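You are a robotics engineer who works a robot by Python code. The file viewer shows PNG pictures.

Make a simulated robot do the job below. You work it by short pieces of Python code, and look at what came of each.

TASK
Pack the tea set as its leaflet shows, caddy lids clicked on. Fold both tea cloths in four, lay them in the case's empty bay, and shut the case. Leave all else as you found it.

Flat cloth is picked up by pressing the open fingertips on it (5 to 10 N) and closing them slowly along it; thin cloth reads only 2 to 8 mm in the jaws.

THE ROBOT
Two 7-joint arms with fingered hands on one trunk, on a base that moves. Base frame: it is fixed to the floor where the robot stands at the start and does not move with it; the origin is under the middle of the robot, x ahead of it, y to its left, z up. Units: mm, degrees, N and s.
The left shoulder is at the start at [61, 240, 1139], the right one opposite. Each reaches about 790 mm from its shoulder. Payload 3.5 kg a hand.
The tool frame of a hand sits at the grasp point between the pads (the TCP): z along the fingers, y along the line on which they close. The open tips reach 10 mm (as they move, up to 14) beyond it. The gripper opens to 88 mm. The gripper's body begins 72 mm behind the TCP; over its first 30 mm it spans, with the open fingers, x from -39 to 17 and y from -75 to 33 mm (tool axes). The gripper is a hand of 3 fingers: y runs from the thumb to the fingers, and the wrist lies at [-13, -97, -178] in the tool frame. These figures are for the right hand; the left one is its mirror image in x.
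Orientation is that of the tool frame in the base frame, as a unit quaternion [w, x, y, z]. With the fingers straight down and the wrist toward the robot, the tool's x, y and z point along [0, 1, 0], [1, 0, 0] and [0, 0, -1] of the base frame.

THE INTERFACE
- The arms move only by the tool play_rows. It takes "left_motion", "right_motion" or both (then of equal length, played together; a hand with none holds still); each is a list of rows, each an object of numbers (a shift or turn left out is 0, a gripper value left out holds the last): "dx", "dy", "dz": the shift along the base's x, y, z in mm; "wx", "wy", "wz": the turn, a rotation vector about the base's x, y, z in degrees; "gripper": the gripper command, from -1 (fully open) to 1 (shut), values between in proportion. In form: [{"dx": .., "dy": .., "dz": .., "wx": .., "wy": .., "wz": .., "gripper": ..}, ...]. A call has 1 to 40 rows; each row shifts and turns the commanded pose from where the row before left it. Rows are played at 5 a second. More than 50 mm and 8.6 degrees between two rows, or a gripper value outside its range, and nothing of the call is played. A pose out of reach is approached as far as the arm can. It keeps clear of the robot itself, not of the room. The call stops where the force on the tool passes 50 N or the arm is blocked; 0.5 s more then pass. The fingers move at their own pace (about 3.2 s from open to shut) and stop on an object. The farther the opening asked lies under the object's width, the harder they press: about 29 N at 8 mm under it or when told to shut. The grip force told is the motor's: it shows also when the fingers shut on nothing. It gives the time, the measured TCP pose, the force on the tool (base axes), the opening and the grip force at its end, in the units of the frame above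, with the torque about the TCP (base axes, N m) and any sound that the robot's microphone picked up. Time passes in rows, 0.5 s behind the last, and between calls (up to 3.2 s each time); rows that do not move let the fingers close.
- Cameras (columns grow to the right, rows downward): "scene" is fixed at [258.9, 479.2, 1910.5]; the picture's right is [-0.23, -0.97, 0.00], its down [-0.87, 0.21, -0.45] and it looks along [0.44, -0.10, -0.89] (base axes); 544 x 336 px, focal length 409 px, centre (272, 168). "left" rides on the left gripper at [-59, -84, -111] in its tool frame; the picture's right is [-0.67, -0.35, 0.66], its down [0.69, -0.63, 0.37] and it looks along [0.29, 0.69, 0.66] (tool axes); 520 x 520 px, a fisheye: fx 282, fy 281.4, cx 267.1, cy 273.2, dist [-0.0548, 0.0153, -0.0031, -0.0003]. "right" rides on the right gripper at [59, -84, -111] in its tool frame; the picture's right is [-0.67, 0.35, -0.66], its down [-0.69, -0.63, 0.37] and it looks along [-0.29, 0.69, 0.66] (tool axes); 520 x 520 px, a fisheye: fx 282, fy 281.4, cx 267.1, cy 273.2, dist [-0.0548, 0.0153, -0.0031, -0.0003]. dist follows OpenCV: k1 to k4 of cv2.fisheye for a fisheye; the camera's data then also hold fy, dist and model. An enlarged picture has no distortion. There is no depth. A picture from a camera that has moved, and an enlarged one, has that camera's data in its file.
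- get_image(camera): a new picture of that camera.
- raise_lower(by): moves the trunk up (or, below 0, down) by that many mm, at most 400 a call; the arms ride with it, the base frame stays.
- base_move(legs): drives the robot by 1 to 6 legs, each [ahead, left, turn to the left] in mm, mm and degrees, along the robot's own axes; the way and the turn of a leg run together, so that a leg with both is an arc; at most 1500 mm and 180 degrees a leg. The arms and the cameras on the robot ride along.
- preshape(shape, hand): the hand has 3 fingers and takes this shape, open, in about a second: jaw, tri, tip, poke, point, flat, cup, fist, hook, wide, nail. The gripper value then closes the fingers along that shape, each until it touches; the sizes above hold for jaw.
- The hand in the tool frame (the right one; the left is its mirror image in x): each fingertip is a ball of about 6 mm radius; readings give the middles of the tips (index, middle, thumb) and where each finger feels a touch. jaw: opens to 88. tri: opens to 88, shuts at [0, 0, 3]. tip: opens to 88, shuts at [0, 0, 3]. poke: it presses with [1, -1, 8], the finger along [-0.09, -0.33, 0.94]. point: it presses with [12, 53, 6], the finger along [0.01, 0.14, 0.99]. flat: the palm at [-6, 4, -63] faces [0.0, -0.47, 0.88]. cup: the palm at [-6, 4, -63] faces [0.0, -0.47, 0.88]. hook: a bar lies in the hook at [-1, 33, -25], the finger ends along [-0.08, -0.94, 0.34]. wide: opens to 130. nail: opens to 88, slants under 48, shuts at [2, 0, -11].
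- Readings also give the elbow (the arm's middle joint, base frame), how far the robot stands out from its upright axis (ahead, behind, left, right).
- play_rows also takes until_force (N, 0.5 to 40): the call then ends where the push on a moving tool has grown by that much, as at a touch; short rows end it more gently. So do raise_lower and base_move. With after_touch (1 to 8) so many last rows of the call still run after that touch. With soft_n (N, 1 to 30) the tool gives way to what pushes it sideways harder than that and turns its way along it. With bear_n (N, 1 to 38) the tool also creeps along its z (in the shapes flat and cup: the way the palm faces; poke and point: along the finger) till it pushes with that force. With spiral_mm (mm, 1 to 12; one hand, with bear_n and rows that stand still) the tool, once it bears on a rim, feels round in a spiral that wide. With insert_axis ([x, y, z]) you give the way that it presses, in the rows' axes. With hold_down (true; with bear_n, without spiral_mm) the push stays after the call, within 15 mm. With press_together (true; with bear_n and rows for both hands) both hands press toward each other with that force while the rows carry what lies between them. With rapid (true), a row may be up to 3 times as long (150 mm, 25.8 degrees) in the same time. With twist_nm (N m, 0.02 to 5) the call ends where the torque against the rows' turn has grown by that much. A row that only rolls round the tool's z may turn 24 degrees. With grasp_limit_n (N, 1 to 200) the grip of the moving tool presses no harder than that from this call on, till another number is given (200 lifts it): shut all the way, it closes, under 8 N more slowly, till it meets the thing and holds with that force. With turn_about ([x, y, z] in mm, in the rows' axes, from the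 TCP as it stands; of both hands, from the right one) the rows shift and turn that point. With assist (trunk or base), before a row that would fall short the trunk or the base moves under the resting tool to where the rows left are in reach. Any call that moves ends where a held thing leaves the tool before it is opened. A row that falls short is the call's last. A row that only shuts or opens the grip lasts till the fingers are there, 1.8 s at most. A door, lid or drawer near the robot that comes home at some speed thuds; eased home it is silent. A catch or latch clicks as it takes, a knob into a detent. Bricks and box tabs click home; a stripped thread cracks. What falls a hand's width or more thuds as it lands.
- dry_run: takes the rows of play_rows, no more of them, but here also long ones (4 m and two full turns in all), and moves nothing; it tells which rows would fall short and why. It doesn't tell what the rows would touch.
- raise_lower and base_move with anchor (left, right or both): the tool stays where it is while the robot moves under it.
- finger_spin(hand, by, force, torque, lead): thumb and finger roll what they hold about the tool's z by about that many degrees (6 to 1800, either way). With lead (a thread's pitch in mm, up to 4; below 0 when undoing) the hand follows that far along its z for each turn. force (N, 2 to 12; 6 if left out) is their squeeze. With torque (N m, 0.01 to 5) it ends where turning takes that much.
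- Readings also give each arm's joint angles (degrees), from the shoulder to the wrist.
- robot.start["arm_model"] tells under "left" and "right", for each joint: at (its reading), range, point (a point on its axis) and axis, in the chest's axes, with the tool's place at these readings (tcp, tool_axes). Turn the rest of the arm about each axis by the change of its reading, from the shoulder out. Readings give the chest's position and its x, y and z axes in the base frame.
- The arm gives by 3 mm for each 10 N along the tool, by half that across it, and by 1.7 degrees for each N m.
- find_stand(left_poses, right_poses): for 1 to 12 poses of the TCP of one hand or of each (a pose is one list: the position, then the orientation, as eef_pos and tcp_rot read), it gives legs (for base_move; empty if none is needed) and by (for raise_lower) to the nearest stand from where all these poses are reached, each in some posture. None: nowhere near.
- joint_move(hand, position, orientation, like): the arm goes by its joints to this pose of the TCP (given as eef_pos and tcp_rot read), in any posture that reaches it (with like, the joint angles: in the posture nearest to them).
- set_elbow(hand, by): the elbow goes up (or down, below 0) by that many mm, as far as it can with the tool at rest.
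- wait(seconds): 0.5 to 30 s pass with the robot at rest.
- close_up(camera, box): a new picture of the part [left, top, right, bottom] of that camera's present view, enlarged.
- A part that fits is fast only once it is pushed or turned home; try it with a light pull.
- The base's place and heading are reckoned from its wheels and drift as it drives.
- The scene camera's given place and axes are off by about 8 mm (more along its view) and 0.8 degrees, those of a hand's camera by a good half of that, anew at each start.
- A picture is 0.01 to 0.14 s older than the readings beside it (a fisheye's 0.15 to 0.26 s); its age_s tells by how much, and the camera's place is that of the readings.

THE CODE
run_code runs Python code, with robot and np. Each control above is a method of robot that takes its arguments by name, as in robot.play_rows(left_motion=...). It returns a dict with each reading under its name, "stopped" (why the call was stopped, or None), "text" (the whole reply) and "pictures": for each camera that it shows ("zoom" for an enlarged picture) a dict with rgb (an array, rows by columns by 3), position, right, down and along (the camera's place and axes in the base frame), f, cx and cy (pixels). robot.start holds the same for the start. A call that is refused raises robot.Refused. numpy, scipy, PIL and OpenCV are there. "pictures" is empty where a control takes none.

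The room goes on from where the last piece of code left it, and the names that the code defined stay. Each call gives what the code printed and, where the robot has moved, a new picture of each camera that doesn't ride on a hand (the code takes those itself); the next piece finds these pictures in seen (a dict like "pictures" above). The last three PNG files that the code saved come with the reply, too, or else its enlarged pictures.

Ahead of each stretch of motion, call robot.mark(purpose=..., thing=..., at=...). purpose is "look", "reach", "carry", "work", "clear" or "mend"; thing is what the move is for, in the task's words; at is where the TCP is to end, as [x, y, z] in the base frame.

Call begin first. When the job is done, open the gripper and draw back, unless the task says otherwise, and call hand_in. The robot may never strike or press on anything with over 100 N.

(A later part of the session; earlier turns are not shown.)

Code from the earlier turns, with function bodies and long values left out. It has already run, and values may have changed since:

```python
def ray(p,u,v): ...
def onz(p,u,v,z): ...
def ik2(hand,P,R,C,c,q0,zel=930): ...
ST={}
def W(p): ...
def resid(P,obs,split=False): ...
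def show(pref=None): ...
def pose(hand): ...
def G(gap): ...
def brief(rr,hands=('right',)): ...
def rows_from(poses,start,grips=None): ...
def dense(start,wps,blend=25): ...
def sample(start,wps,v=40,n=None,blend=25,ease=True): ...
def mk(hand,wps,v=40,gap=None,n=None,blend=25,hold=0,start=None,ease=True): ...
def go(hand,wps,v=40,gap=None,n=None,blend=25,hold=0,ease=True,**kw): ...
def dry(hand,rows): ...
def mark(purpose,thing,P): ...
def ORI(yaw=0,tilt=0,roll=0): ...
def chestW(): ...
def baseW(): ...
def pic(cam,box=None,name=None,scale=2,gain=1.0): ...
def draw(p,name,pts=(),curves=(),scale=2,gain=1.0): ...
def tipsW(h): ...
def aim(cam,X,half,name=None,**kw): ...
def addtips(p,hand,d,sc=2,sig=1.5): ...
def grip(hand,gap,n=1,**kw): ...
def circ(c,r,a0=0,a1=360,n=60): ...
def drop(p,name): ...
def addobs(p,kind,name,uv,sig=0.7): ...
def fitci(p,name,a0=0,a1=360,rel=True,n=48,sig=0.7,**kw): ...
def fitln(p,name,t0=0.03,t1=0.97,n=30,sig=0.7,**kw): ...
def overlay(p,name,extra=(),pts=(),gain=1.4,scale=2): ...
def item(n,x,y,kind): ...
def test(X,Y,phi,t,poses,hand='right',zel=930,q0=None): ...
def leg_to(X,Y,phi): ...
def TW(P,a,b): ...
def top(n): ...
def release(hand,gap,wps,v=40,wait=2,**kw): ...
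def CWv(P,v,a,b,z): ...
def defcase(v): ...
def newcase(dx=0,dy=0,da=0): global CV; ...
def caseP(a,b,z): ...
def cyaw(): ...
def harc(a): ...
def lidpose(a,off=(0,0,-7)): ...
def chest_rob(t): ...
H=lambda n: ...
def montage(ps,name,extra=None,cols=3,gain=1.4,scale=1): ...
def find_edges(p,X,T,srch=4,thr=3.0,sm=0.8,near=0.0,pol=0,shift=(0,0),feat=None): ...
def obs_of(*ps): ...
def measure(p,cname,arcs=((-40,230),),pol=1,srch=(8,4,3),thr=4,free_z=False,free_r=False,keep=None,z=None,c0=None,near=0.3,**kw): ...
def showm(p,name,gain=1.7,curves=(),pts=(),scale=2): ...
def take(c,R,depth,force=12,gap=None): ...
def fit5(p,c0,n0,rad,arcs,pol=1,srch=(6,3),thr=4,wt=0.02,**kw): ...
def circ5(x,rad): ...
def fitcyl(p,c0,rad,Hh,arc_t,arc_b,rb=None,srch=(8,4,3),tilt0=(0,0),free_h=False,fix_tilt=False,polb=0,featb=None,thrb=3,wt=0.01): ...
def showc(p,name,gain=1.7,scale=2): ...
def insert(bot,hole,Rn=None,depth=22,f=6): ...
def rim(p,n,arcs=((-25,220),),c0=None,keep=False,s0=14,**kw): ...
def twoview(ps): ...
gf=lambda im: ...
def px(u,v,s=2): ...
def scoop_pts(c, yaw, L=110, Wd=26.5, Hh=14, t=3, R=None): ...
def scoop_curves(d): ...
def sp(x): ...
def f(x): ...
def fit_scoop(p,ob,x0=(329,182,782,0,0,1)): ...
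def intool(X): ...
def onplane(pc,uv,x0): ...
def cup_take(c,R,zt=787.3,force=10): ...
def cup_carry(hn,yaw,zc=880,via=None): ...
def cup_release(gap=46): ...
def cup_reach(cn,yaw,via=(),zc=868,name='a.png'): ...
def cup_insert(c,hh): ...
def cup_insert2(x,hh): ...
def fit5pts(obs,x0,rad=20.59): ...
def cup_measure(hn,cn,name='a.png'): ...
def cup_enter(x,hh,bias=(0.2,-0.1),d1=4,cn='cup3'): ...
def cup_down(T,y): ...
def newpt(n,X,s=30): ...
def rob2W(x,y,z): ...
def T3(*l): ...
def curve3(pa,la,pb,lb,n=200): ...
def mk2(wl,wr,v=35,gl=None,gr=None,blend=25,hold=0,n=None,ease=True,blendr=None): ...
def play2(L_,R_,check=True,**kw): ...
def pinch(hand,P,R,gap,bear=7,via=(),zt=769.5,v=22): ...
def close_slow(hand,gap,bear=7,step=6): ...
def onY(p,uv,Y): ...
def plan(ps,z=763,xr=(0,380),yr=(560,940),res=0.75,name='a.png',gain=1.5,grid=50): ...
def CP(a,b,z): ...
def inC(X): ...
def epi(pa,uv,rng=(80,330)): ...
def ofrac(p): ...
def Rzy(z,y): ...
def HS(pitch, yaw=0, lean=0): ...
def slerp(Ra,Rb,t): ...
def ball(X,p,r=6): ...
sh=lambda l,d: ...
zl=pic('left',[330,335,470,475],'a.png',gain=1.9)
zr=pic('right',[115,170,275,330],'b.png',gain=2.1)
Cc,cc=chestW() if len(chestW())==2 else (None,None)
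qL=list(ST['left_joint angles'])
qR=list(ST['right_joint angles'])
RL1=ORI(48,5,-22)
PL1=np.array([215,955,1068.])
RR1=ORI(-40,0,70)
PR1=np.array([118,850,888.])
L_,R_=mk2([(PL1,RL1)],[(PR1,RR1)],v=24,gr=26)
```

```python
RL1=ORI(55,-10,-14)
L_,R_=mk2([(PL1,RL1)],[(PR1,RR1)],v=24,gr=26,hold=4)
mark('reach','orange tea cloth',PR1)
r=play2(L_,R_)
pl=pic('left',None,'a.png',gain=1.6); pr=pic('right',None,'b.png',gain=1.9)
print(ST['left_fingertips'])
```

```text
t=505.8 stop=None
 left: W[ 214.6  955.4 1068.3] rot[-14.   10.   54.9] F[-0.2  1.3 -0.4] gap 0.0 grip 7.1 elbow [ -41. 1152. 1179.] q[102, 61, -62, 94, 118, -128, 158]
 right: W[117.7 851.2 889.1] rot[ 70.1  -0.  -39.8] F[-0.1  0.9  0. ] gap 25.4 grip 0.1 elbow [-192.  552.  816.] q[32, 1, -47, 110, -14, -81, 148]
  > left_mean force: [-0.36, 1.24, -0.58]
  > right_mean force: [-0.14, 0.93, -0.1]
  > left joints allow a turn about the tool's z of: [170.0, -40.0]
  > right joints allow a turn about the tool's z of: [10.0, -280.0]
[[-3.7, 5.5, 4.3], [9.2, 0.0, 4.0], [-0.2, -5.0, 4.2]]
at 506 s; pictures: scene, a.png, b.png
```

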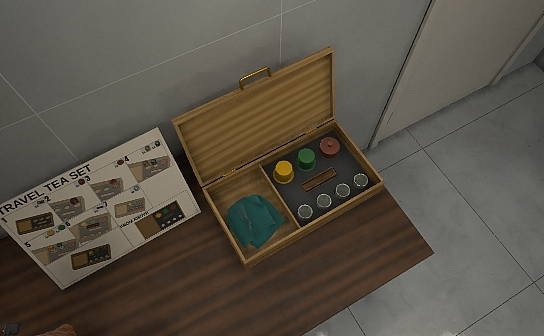

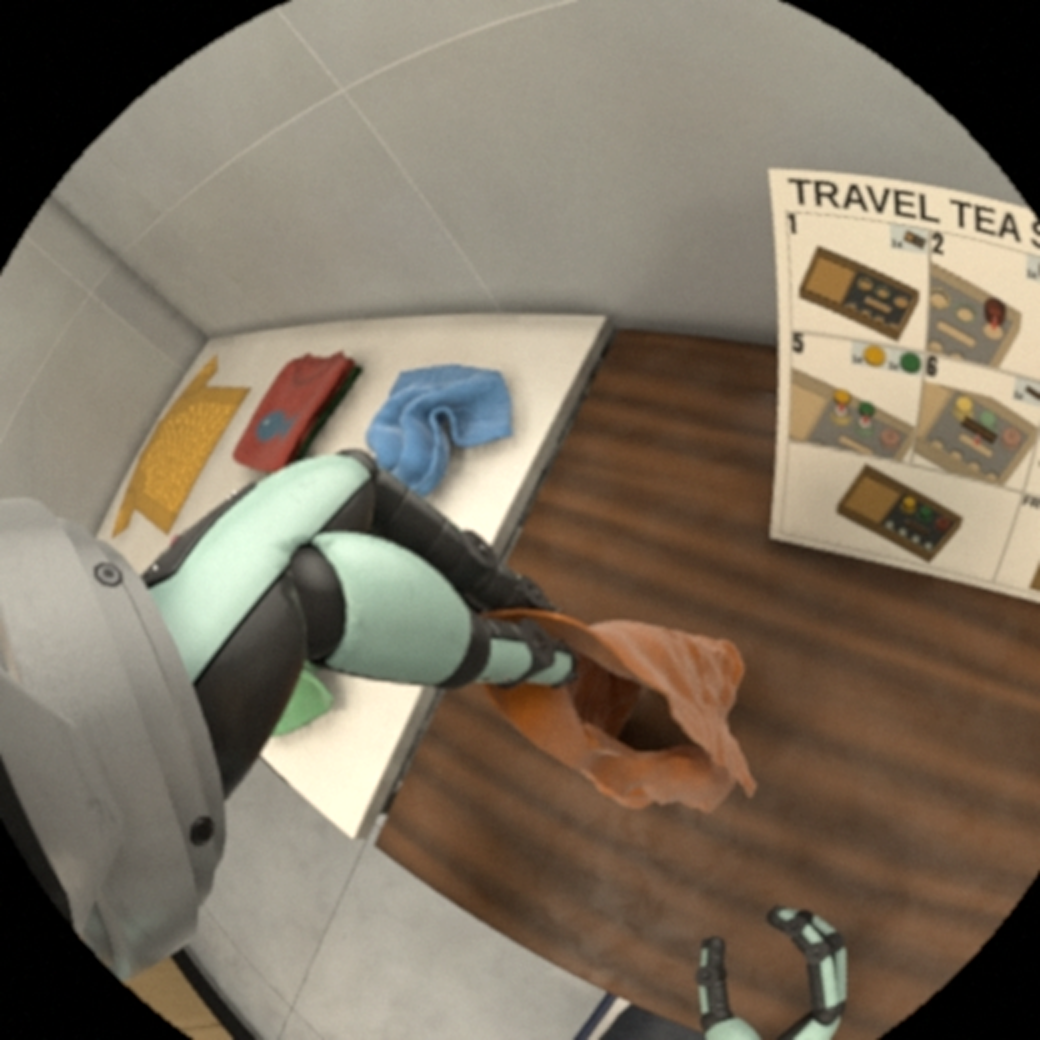

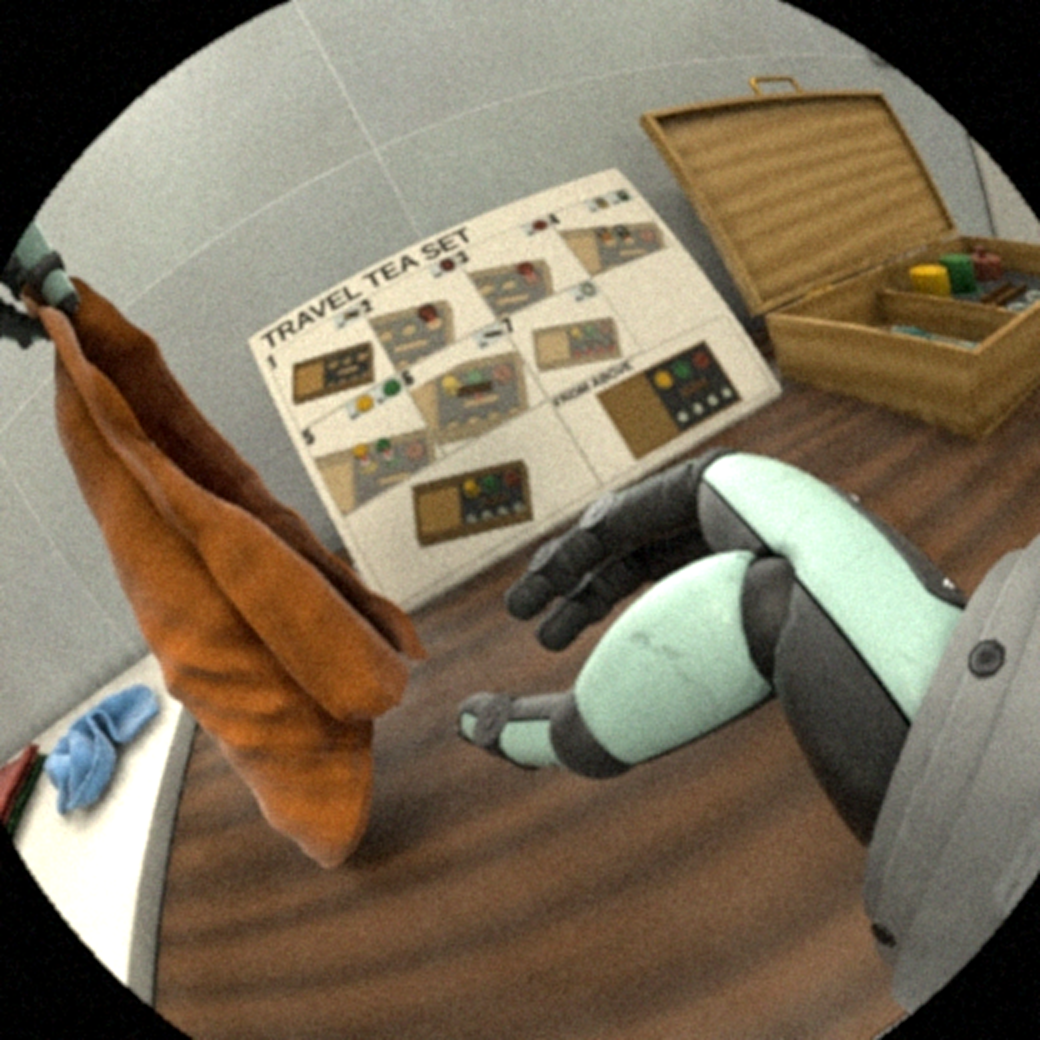

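```python
zl=pic('left',[295,300,455,500],'a.png',gain=1.9); zr=pic('right',[120,260,260,400],'b.png',gain=2.2)
draw(zl,'a.png',curves=[ball(t,zl) for t in tipsW('right')],gain=1.9)
zl2=pic('left',[335,355,395,415],'c.png',gain=2.0)
print(W(zl)['position'],W(zr)['position'])
```

```text
[ 204.25496492  881.48769716 1211.46735148] [-8.99948742e-01  8.38220842e+02  9.81886507e+02]
at 506 s; pictures: b.png, a.png, c.png
```

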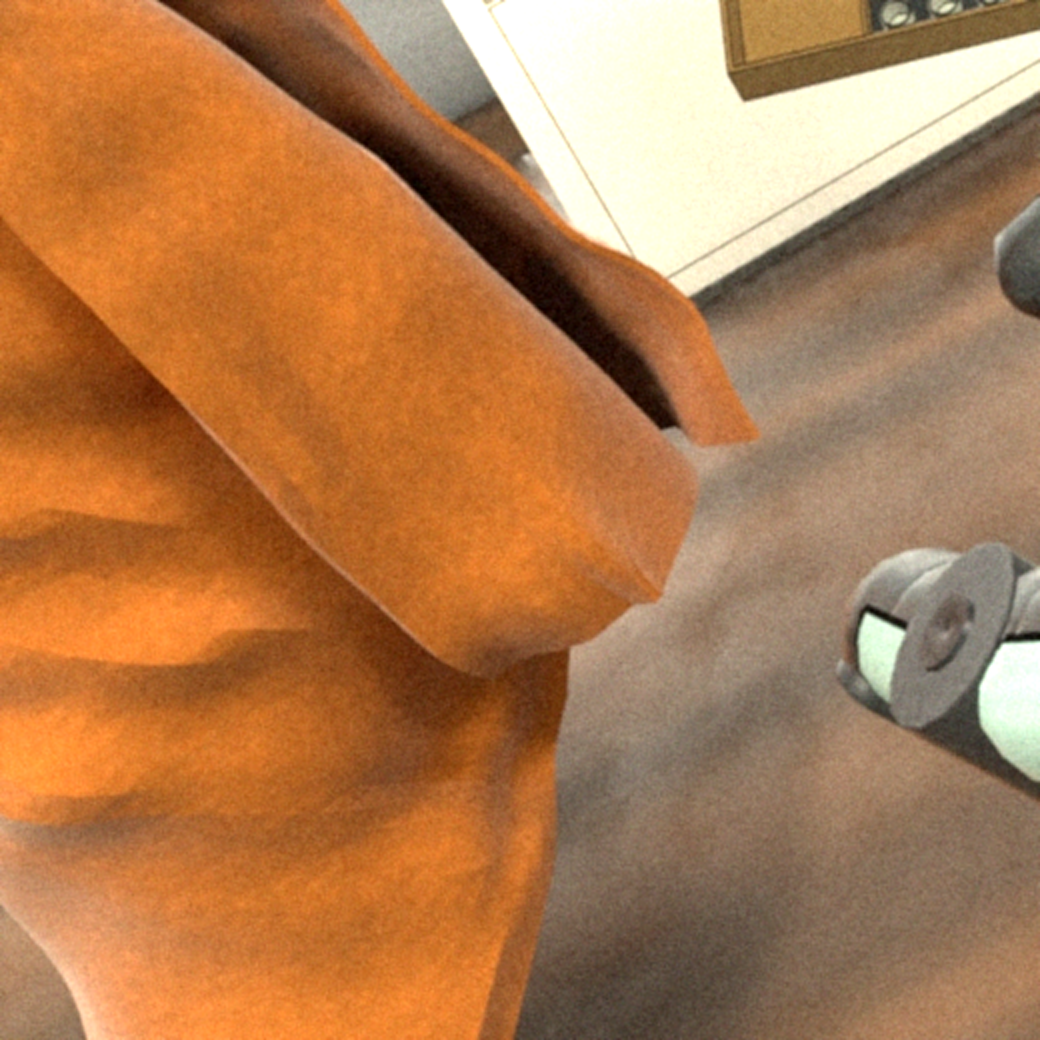

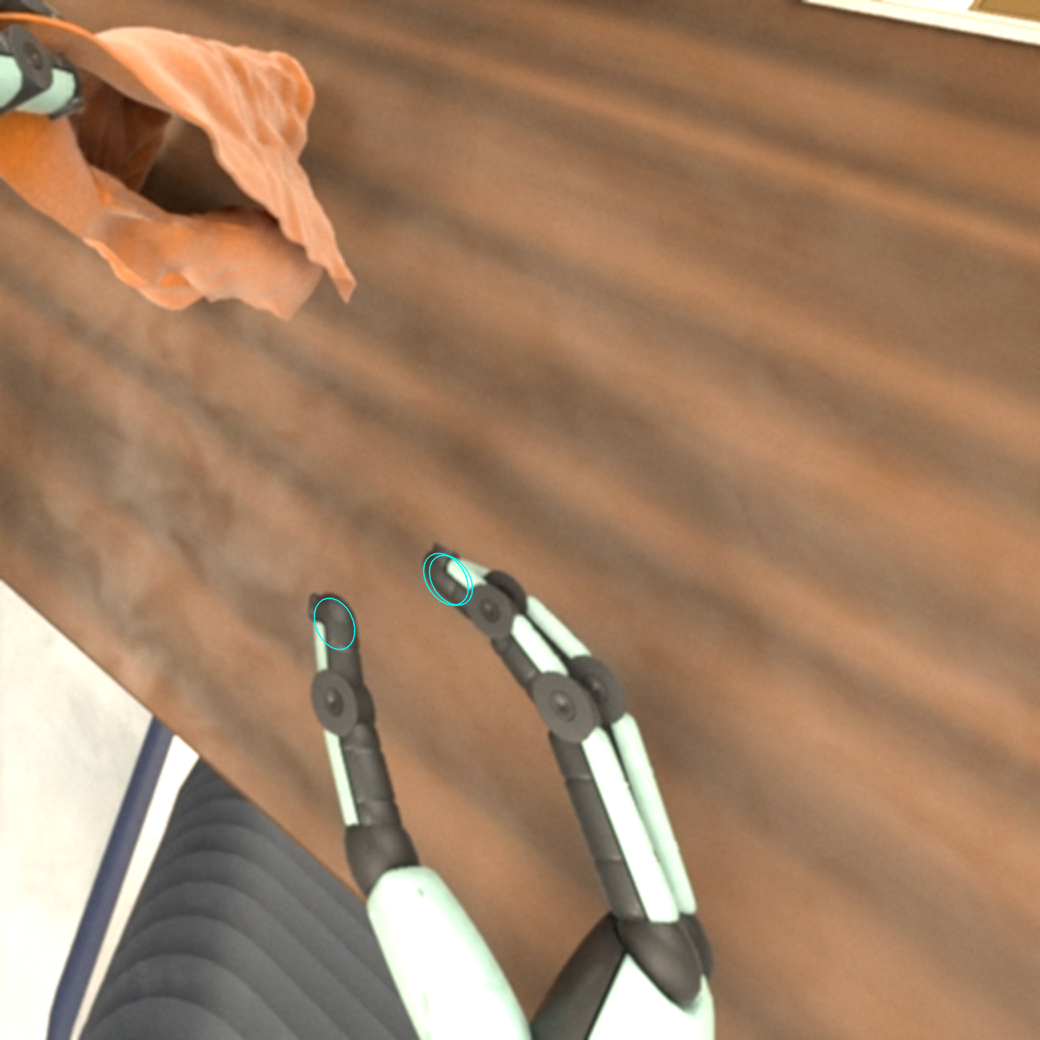

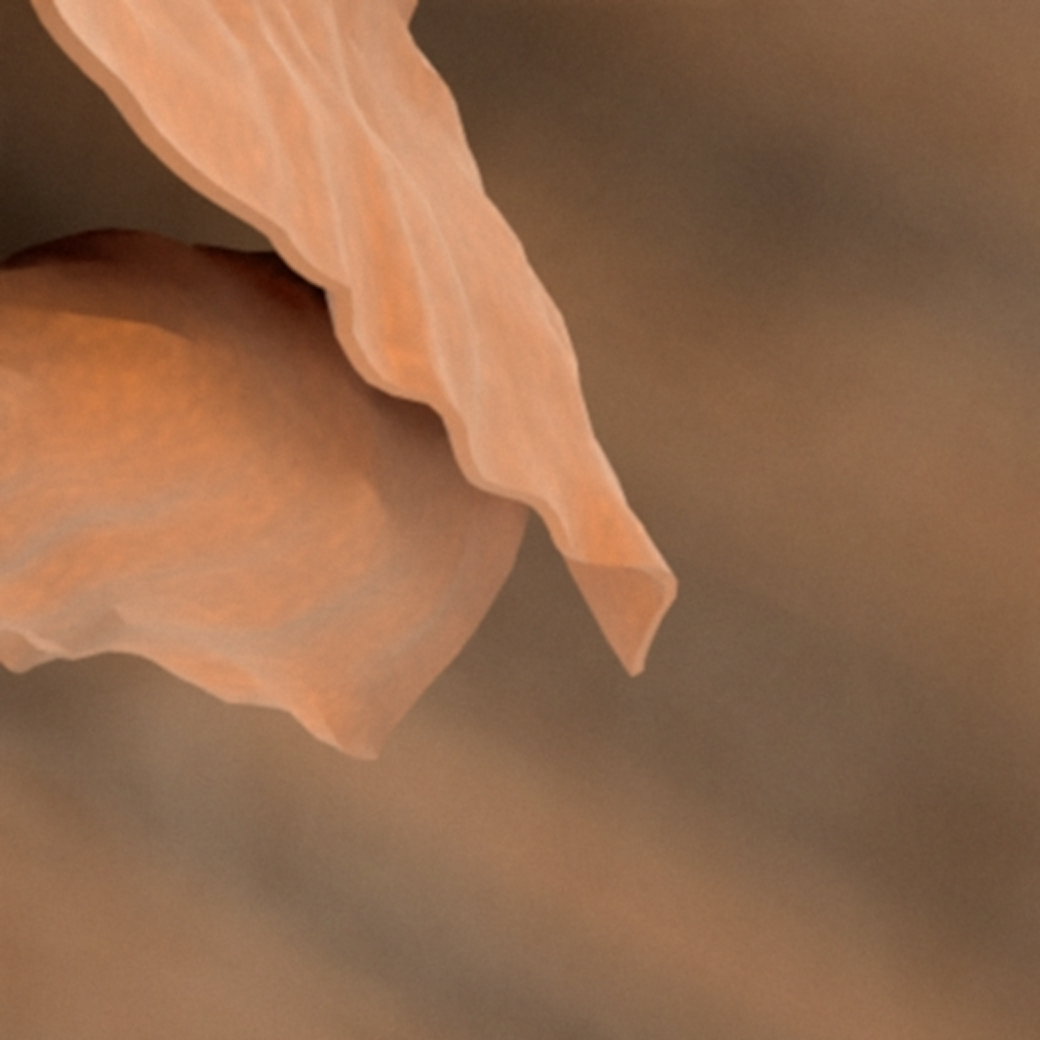

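```python
print('tip',T3((zl2,(635,675)),(zr,(760,438))))
print('kink',T3((zl2,(676,588)),(zr,(700,312))))
print('D fold',T3((zl2,(378,757)),(zr,(660,600))))
print('side edge'); out=curve3(zl2,[(670,575),(568,558),(535,503),(480,480),(435,405),(370,380),(328,290),(270,240),(150,150)],zr,[(760,438),(725,375),(700,312),(645,268),(575,232),(520,175),(450,125),(395,80),(335,0)])
print('bottom edge'); out=curve3(zl2,[(632,510),(592,430),(565,320),(485,195),(455,100)],zr,[(760,438),(735,443),(697,446),(680,428),(660,428)])
print('D sil'); out=curve3(zl2,[(430,690),(490,600),(525,515)],zr,[(660,600),(680,540),(697,485),(660,430),(560,330),(450,225)])
```

```text
tip (array([194.6, 891.4, 851.1]), [0.1, 0.1])
kink (array([203.1, 890. , 868.5]), [0.1, 0.1])
D fold (array([177.7, 909.3, 848. ]), [0.3, 0.3])
side edge
(670, 575) [203.8 890.9 864.4] 0.0
(568, 558) [201.5 897.2 893.6] 0.0
(535, 503) [204.3 900.1 903.1] 0.0
(480, 480) [204.  903.4 915.3] 0.0
(435, 405) [207.5 906.7 929. ] 1.8
(370, 380) [207.1 911.4 929.2] 6.4
(328, 290) [211.8 916.2 928.3] 9.6
(270, 240) [213.3 921.2 928.3] 13.9
(150, 150) [215.7 931.4 929. ] 23.1
bottom edge
(632, 510) [207.6 896.  843. ] 0.0
(592, 430) [212.6 901.3 841.5] 0.0
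(565, 320) [221.1 906.7 837.6] 0.0
(485, 195) [228.8 916.7 838.8] 4.1
(455, 100) [236.7 922.6 833.7] 7.4
D sil
(430, 690) [187.8 903.2 897.6] 0.0
(490, 600) [195.3 903.  870.8] 0.0
(525, 515) [202.9 904.1 844.2] 0.7
at 506 s; pictures: none, as the robot has not moved
```

```python
RR2=ORI(-41,0,75)
def thumb2tcp(T,R,g=22): return np.array(T,float)-R@np.array([0,-(g/2+6),3])
w0=(thumb2tcp((178,884,865),RR2),RR2); w1=(thumb2tcp((198,899,862),RR2),RR2); w2=(thumb2tcp((214,907,861),RR2),RR2)
ra=mk('right',[w0],v=25,gap=22); rb=mk('right',[w1,w2],v=9,start=w0,blend=10)
rows=ra+rb; print(len(ra),len(rb),w2[0]); dry('right',rows)
mark('reach','orange tea cloth',w2[0])
r=brief(robot.play_rows(right_motion=rows+[{},{}]),('right',))
zl2=aim('left',np.array([205,900,860]),32,'a.png',gain=2.0); zr=aim('right',np.array([210,902,861]),60,'b.png',gain=2.2)
print([t.round(1) for t in tipsW('right')])
```

```text
5 6 [224.92894978 893.66001608 861.77645714]
every row is in reach
right fingertips at the last pose, as now bent (base frame): [[482.0, 847.0, 866.0], [481.0, 844.0, 852.0], [448.0, 864.0, 861.0]]
t=509.1 stop=None
 right: W[224.4 893.4 861.3] rot[ 75.   -0.  -41.3] F[-0.4 -0.7 -0.4] gap 21.6 grip 0.0 elbow [-117.  581.  866.] q[50, -2, -46, 77, -22, -64, 165]
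  > left_mean force: [0.34, 1.07, -1.77]
  > right_mean force: [-0.1, -0.68, -0.41]
  > right joints allow a turn about the tool's z of: [30.0, -70.0]
[array([240.8, 886.2, 865.1]), array([237.6, 882.5, 850.9]), array([212.5, 906.2, 860.4])]
at 509 s; pictures: scene, a.png, b.png
```

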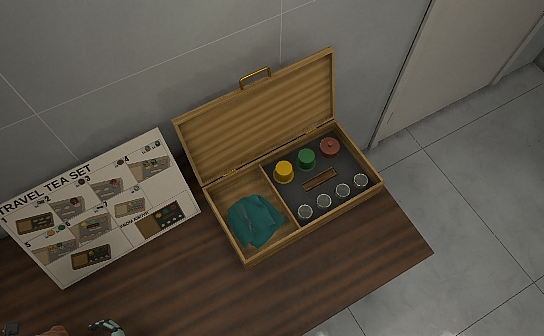

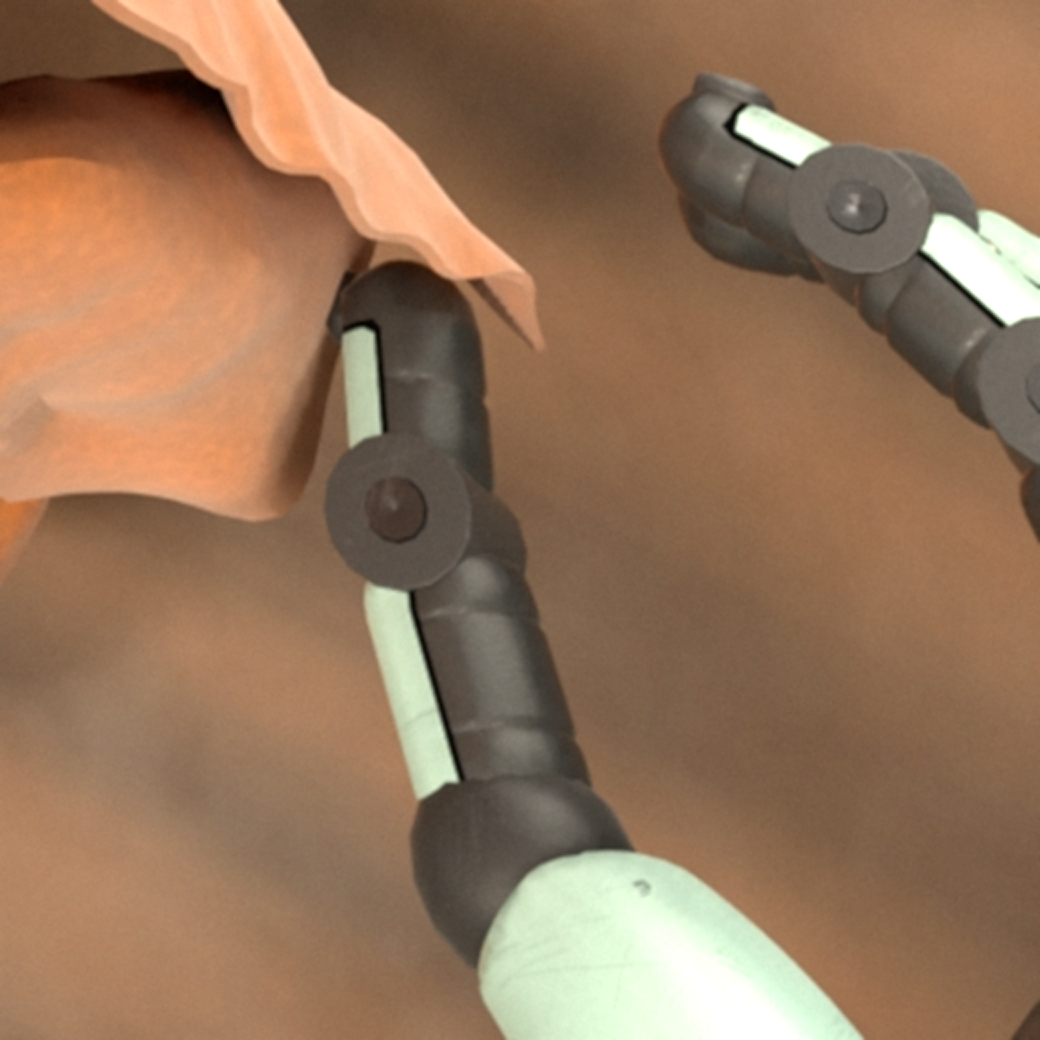

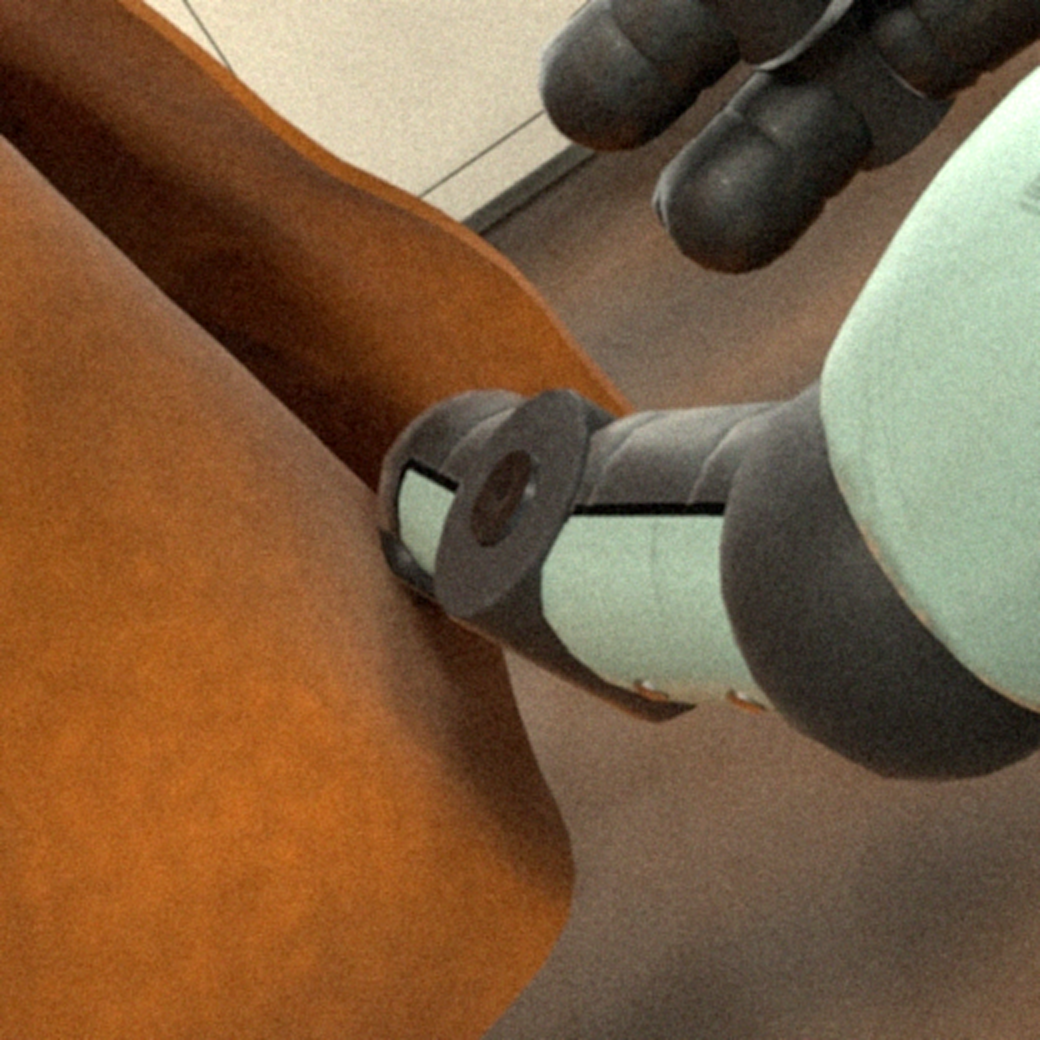

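```python
P0,R0=pose('right')
k,e=T3((zl2,(527,278)),(zr,(515,270))); print('kink',k,e,R0.T@(k-P0))
out=curve3(zl2,[(540,340),(535,310),(460,278),(420,250),(370,235),(330,178),(270,165)],zr,[(680,470),(635,410),(570,340),(515,270),(450,218),(340,160),(235,75),(140,0)])
print((R0.T@(out-P0).T).T.round(1))
print('tip on z=850',onz(W(zl2),*px(542,350),850))
```

```text
kink [223.8 898.2 865.6] [0.5, 0.5] [ 4.97887983 -3.61741394  1.95028889]
(540, 340) [219.2 896.4 856. ] 0.0
(535, 310) [221.3 897.3 863.6] 0.0
(460, 278) [220.  902.8 886.8] 0.0
(420, 250) [220.2 905.7 899.2] 0.1
(370, 235) [219.6 909.9 899.4] 4.4
(330, 178) [222.9 914.6 898.3] 8.3
(270, 165) [221.7 919.6 899.1] 13.5
[[ -5.4  -5.9   0.2]
 [  2.4  -4.9   0.2]
 [ 25.7  -9.5  -2.6]
 [ 38.2 -11.2  -3.6]
 [ 39.2 -14.5  -1. ]
 [ 39.6 -15.2   4.8]
 [ 41.1 -19.4   7.4]]
tip on z=850 [218.62857136 896.17158803 850.        ]
at 509 s; pictures: none, as the robot has not moved
```

```python
w1=(P0+R0@[0,7,12],R0); w2=(P0+R0@[1,12,30],R0)
rows=mk('right',[w1,w2],v=8,blend=8); dry('right',rows)
mark('reach','orange tea cloth',w2[0])
r=brief(robot.play_rows(right_motion=rows+[{},{}]),('right',))
P0,R0=pose('right')
zl2=aim('left',P0+R0@[0,-8,-8],32,'a.png',gain=2.0); zr=aim('right',P0+R0@[0,-8,-3],60,'b.png',gain=2.2)
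```

```text
every row is in reach
right fingertips at the last pose, as now bent (base frame): [[506.0, 868.0, 859.0], [503.0, 864.0, 845.0], [473.0, 882.0, 854.0]]
t=511.3 stop=None
 right: W[253.3 907.9 854.2] rot[ 75.   -0.  -41.3] F[0.  0.5 0.2] gap 21.6 grip 0.1 elbow [-90. 596. 893.] q[58, -2, -50, 66, -21, -62, 173]
  > left_mean force: [-0.1, 0.54, -1.11]
  > right_mean force: [-0.33, 0.25, -0.25]
  > right joints allow a turn about the tool's z of: [40.0, -40.0]
at 511 s; pictures: scene, a.png, b.png
```

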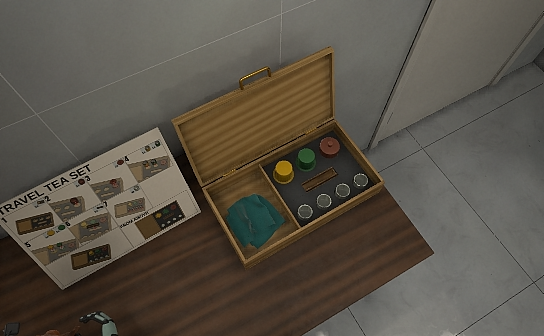

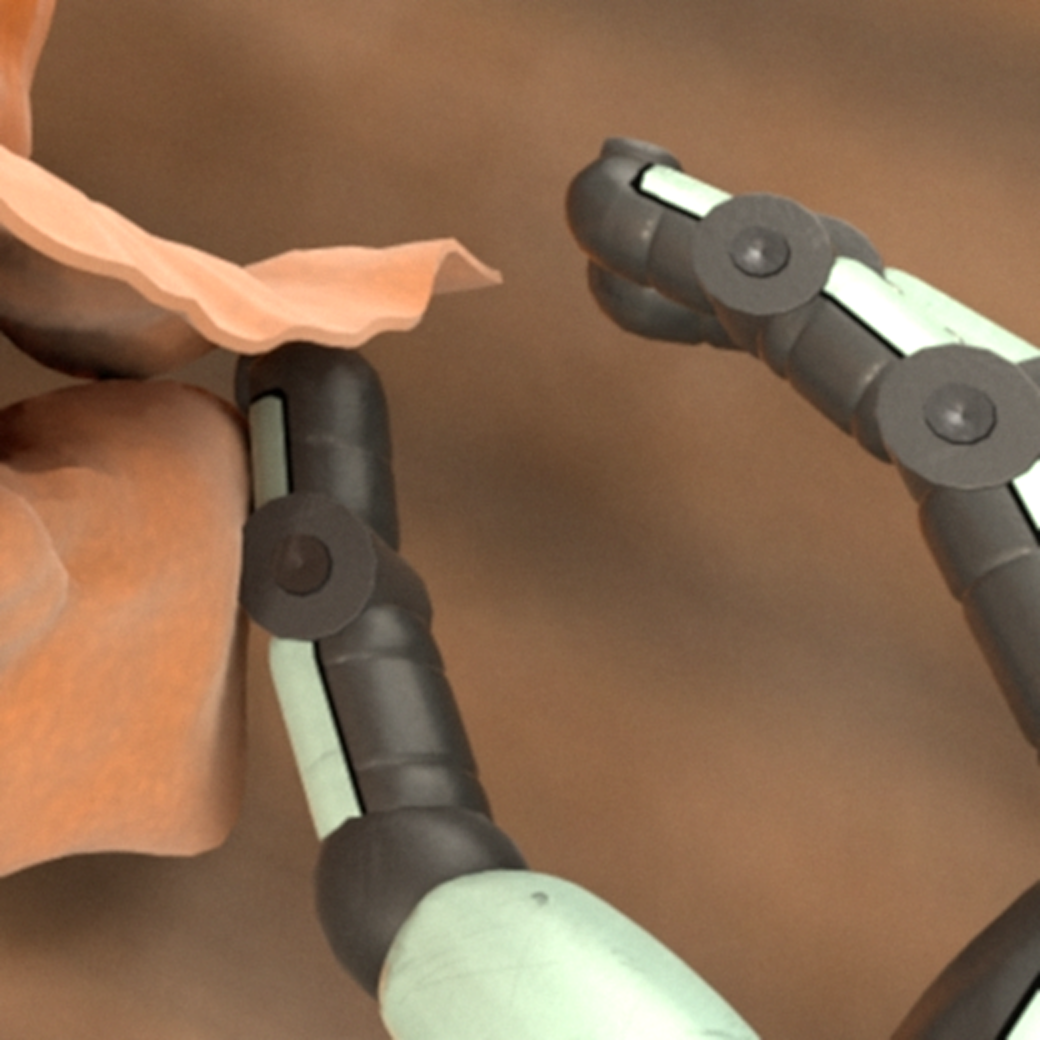

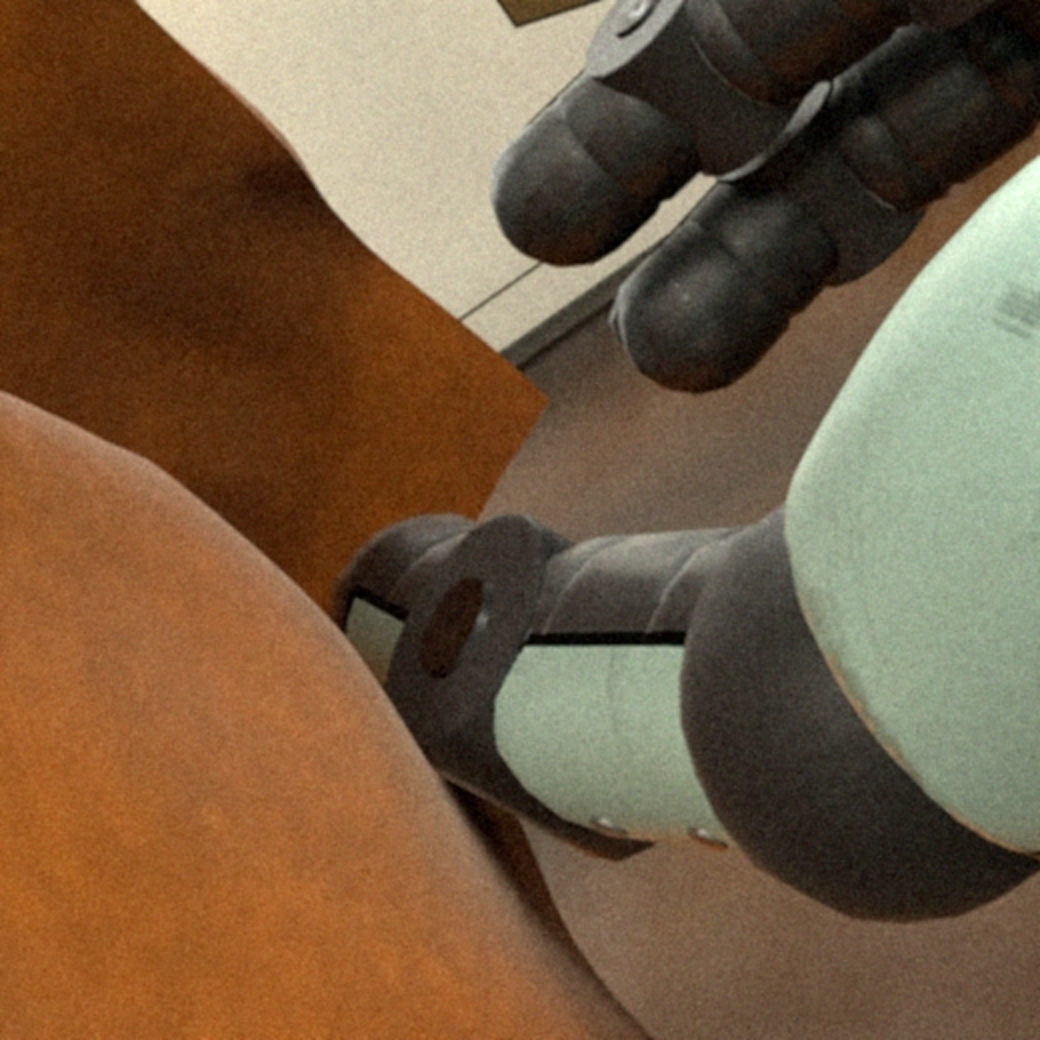

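```python
k,e=T3((zl2,(500,279)),(zr,(548,402))); print('tip',k,e,R0.T@(k-P0))
out=curve3(zl2,[(455,242),(432,295),(410,327),(355,343),(245,350),(190,305),(130,270)],zr,[(548,402),(500,352),(420,290),(340,220),(300,160),(240,100),(140,0)])
out=curve3(zl2,[(455,242),(380,249),(310,249),(250,265)],zr,[(548,402),(515,452),(480,515),(440,580),(400,640)])
print([t.round(1) for t in tipsW('right')])
```

```text
tip [261.8 909.8 847.6] [0.4, 0.4] [-4.5516005   5.07918569  8.49938102]
(455, 242) [260.  913.1 869.3] 0.0
(432, 295) [252.6 912.2 882.4] 0.0
(410, 327) [248.  912.3 890.7] 0.0
(355, 343) [244.  915.3 897.3] 3.0
(245, 350) [239.5 923.1 899.7] 11.6
(190, 305) [241.4 928.6 899.7] 16.7
(130, 270) [242.2 934.2 900.4] 22.2
(455, 242) [264.4 915.6 842.5] 0.0
(380, 249) [261.2 922.2 840.6] 0.0
(310, 249) [258.8 928.7 839.1] 0.7
(250, 265) [254.5 933.2 842.4] 6.2
[array([269.7, 900.6, 858. ]), array([266.5, 897. , 843.8]), array([241.4, 920.7, 853.3])]
at 511 s; pictures: none, as the robot has not moved
```

```python
RR3=ORI(8,0,78)
Tt=tipsW('right')[2]
wps=[]
for s in (0.33,0.66,1.0):
    R=slerp(R0,RR3,s); T=Tt+(np.array([239,930,860.])-Tt)*s**1.5; wps.append((thumb2tcp(T,R),R))
rows=mk('right',wps,v=26,blend=5); print(len(rows),wps[-1][0]); dry('right',rows)
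mark('reach','orange tea cloth',wps[-1][0])
r=brief(robot.play_rows(right_motion=rows+[{}]),('right',))
P0,R0=pose('right')
zl2=aim('left',P0+R0@[0,-4,-8],32,'a.png',gain=2.0); zr=aim('right',P0+R0@[0,-4,-3],60,'b.png',gain=2.2)
```

```text
12 [256.24295267 929.46005771 860.62373507]
every row is in reach
right fingertips at the last pose, as now bent (base frame): [[500.0, 904.0, 865.0], [502.0, 901.0, 852.0], [469.0, 889.0, 861.0]]
t=514.8 stop=None
 right: W[255.6 929.5 861.1] rot[77.8  0.4  8.1] F[-0.5  0.9 -1.7] gap 21.6 grip 0.1 elbow [-25. 557. 972.] q[76, 11, -68, 44, -10, 16, 149]
  > right joints allow a turn about the tool's z of: [20.0, -20.0]
at 515 s; pictures: scene, a.png, b.png
```

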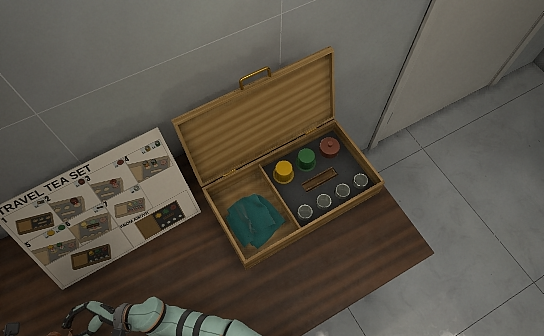

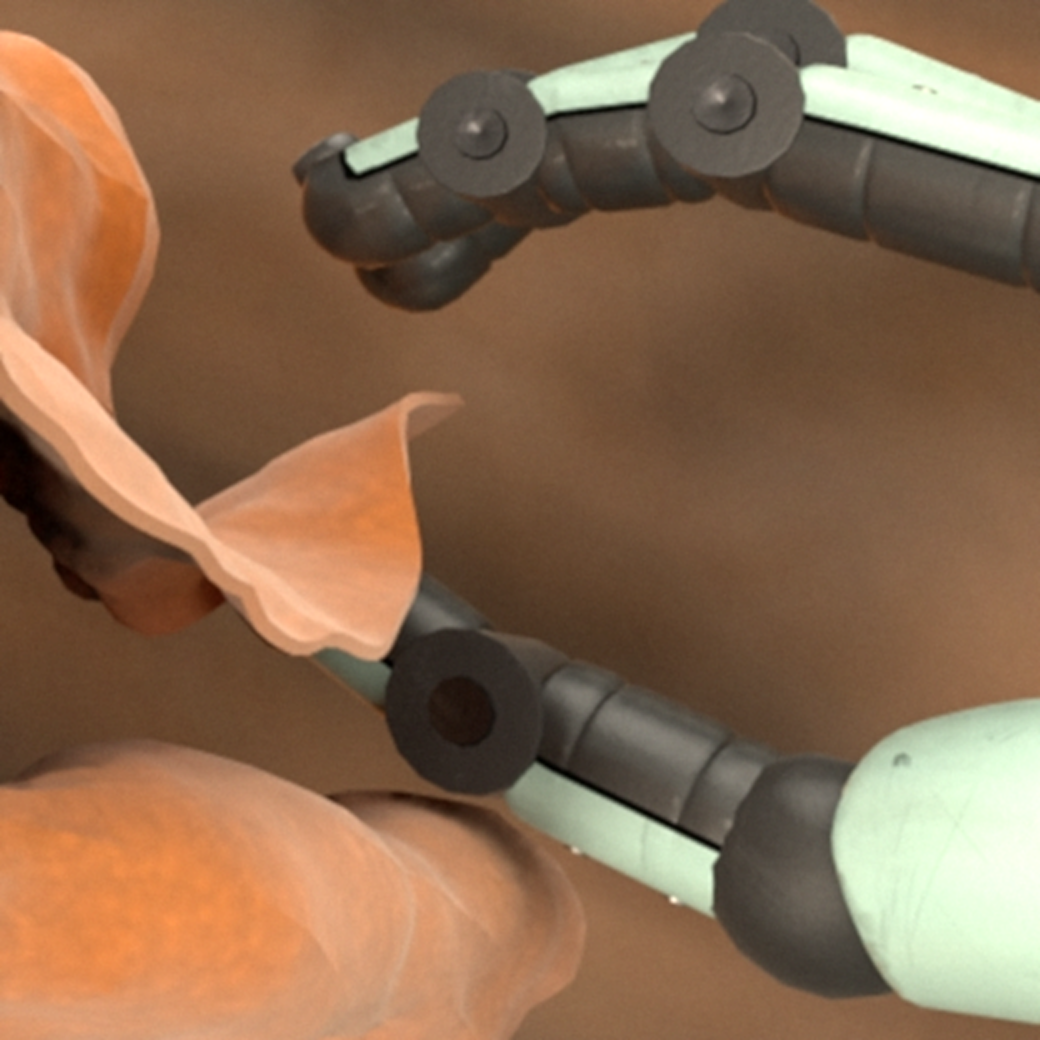

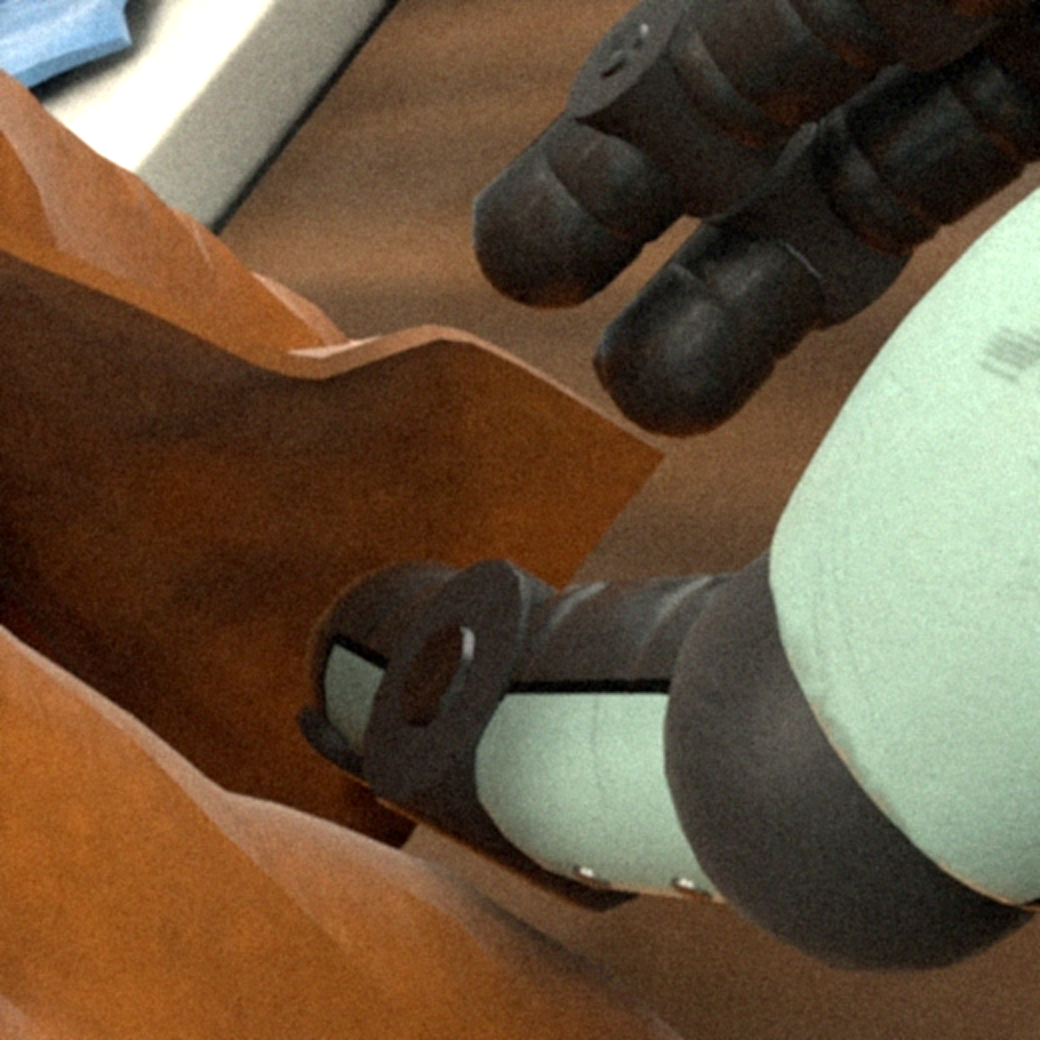

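```python
k,e=T3((zl2,(464,402)),(zr,(667,452))); print('tip',k,e,R0.T@(k-P0))
out=curve3(zl2,[(407,405),(410,480),(420,560),(385,655),(300,650)],zr,[(667,452),(560,392),(500,350),(440,330),(380,345),(320,372),(270,365),(150,312),(0,252)])
print((R0.T@(out-P0).T).T.round(1))
out=curve3(zl2,[(410,395),(340,428),(270,463),(200,505)],zr,[(667,452),(620,510),(565,588),(500,690),(415,825)])
print((R0.T@(out-P0).T).T.round(1)); print(ST['right_fingertips'])
```

```text
tip [261.1 924.9 853.9] [0.0, 0.0] [-8.13445228  4.84437412 -3.71232654]
(407, 405) [256.4 927.4 869.8] 0.0
(410, 480) [249.  923.9 878. ] 0.1
(420, 560) [242.2 920.4 883. ] 0.1
(385, 655) [231.7 918.1 903.1] 0.2
(300, 650) [229.5 924.4 901.3] 4.8
[[  8.    0.4  -4. ]
 [ 15.5  -7.5  -8. ]
 [ 19.8 -14.7 -11.6]
 [ 39.3 -25.6 -16.6]
 [ 38.8 -26.8  -9.8]]
(410, 395) [260.4 930.1 850.3] 0.1
(340, 428) [255.4 935.5 846.8] 0.0
(270, 463) [250.1 941.1 842.6] 0.0
(200, 505) [244.  946.6 838.4] 0.0
[[-10.6   4.9   2.1]
 [-12.8   0.7   8.8]
 [-15.6  -3.6  15.9]
 [-18.3  -8.9  23. ]]
[[5.1, 17.1, 4.2], [-9.9, 17.1, 3.2], [-0.4, -17.4, 1.9]]
at 515 s; pictures: none, as the robot has not moved
```

```python
PL,RL=pose('left')
L_,R_=mk2([(PL+[2,-18,-3],RL)],[(P0+R0@[2,-4,5],R0)],v=7,hold=2)
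mark('reach','orange tea cloth',P0+R0@[2,-4,5])
r=play2(L_,R_)
P0,R0=pose('right')
zl2=aim('left',P0+R0@[0,-4,-8],32,'a.png',gain=2.0); zr=aim('right',P0+R0@[0,-4,-3],60,'b.png',gain=2.2)
```

```text
t=516.3 stop=None
 left: W[ 216.3  937.  1064.9] rot[-14.   10.   54.9] F[ 0.9  1.5 -0.6] gap 0.0 grip 6.7 elbow [ -35. 1140. 1180.] q[103, 58, -64, 93, 118, -128, 160]
 right: W[251.1 934.1 861.7] rot[77.8  0.4  8.1] F[ 0.1 -0.  -1.1] gap 21.6 grip 0.0 elbow [-26. 556. 971.] q[76, 11, -68, 46, -10, 14, 149]
  > left_mean force: [0.57, 1.74, -0.66]
  > right_mean force: [0.04, 0.05, -1.0]
  > left joints allow a turn about the tool's z of: [170.0, -40.0]
  > right joints allow a turn about the tool's z of: [20.0, -20.0]
at 517 s; pictures: scene, a.png, b.png
```

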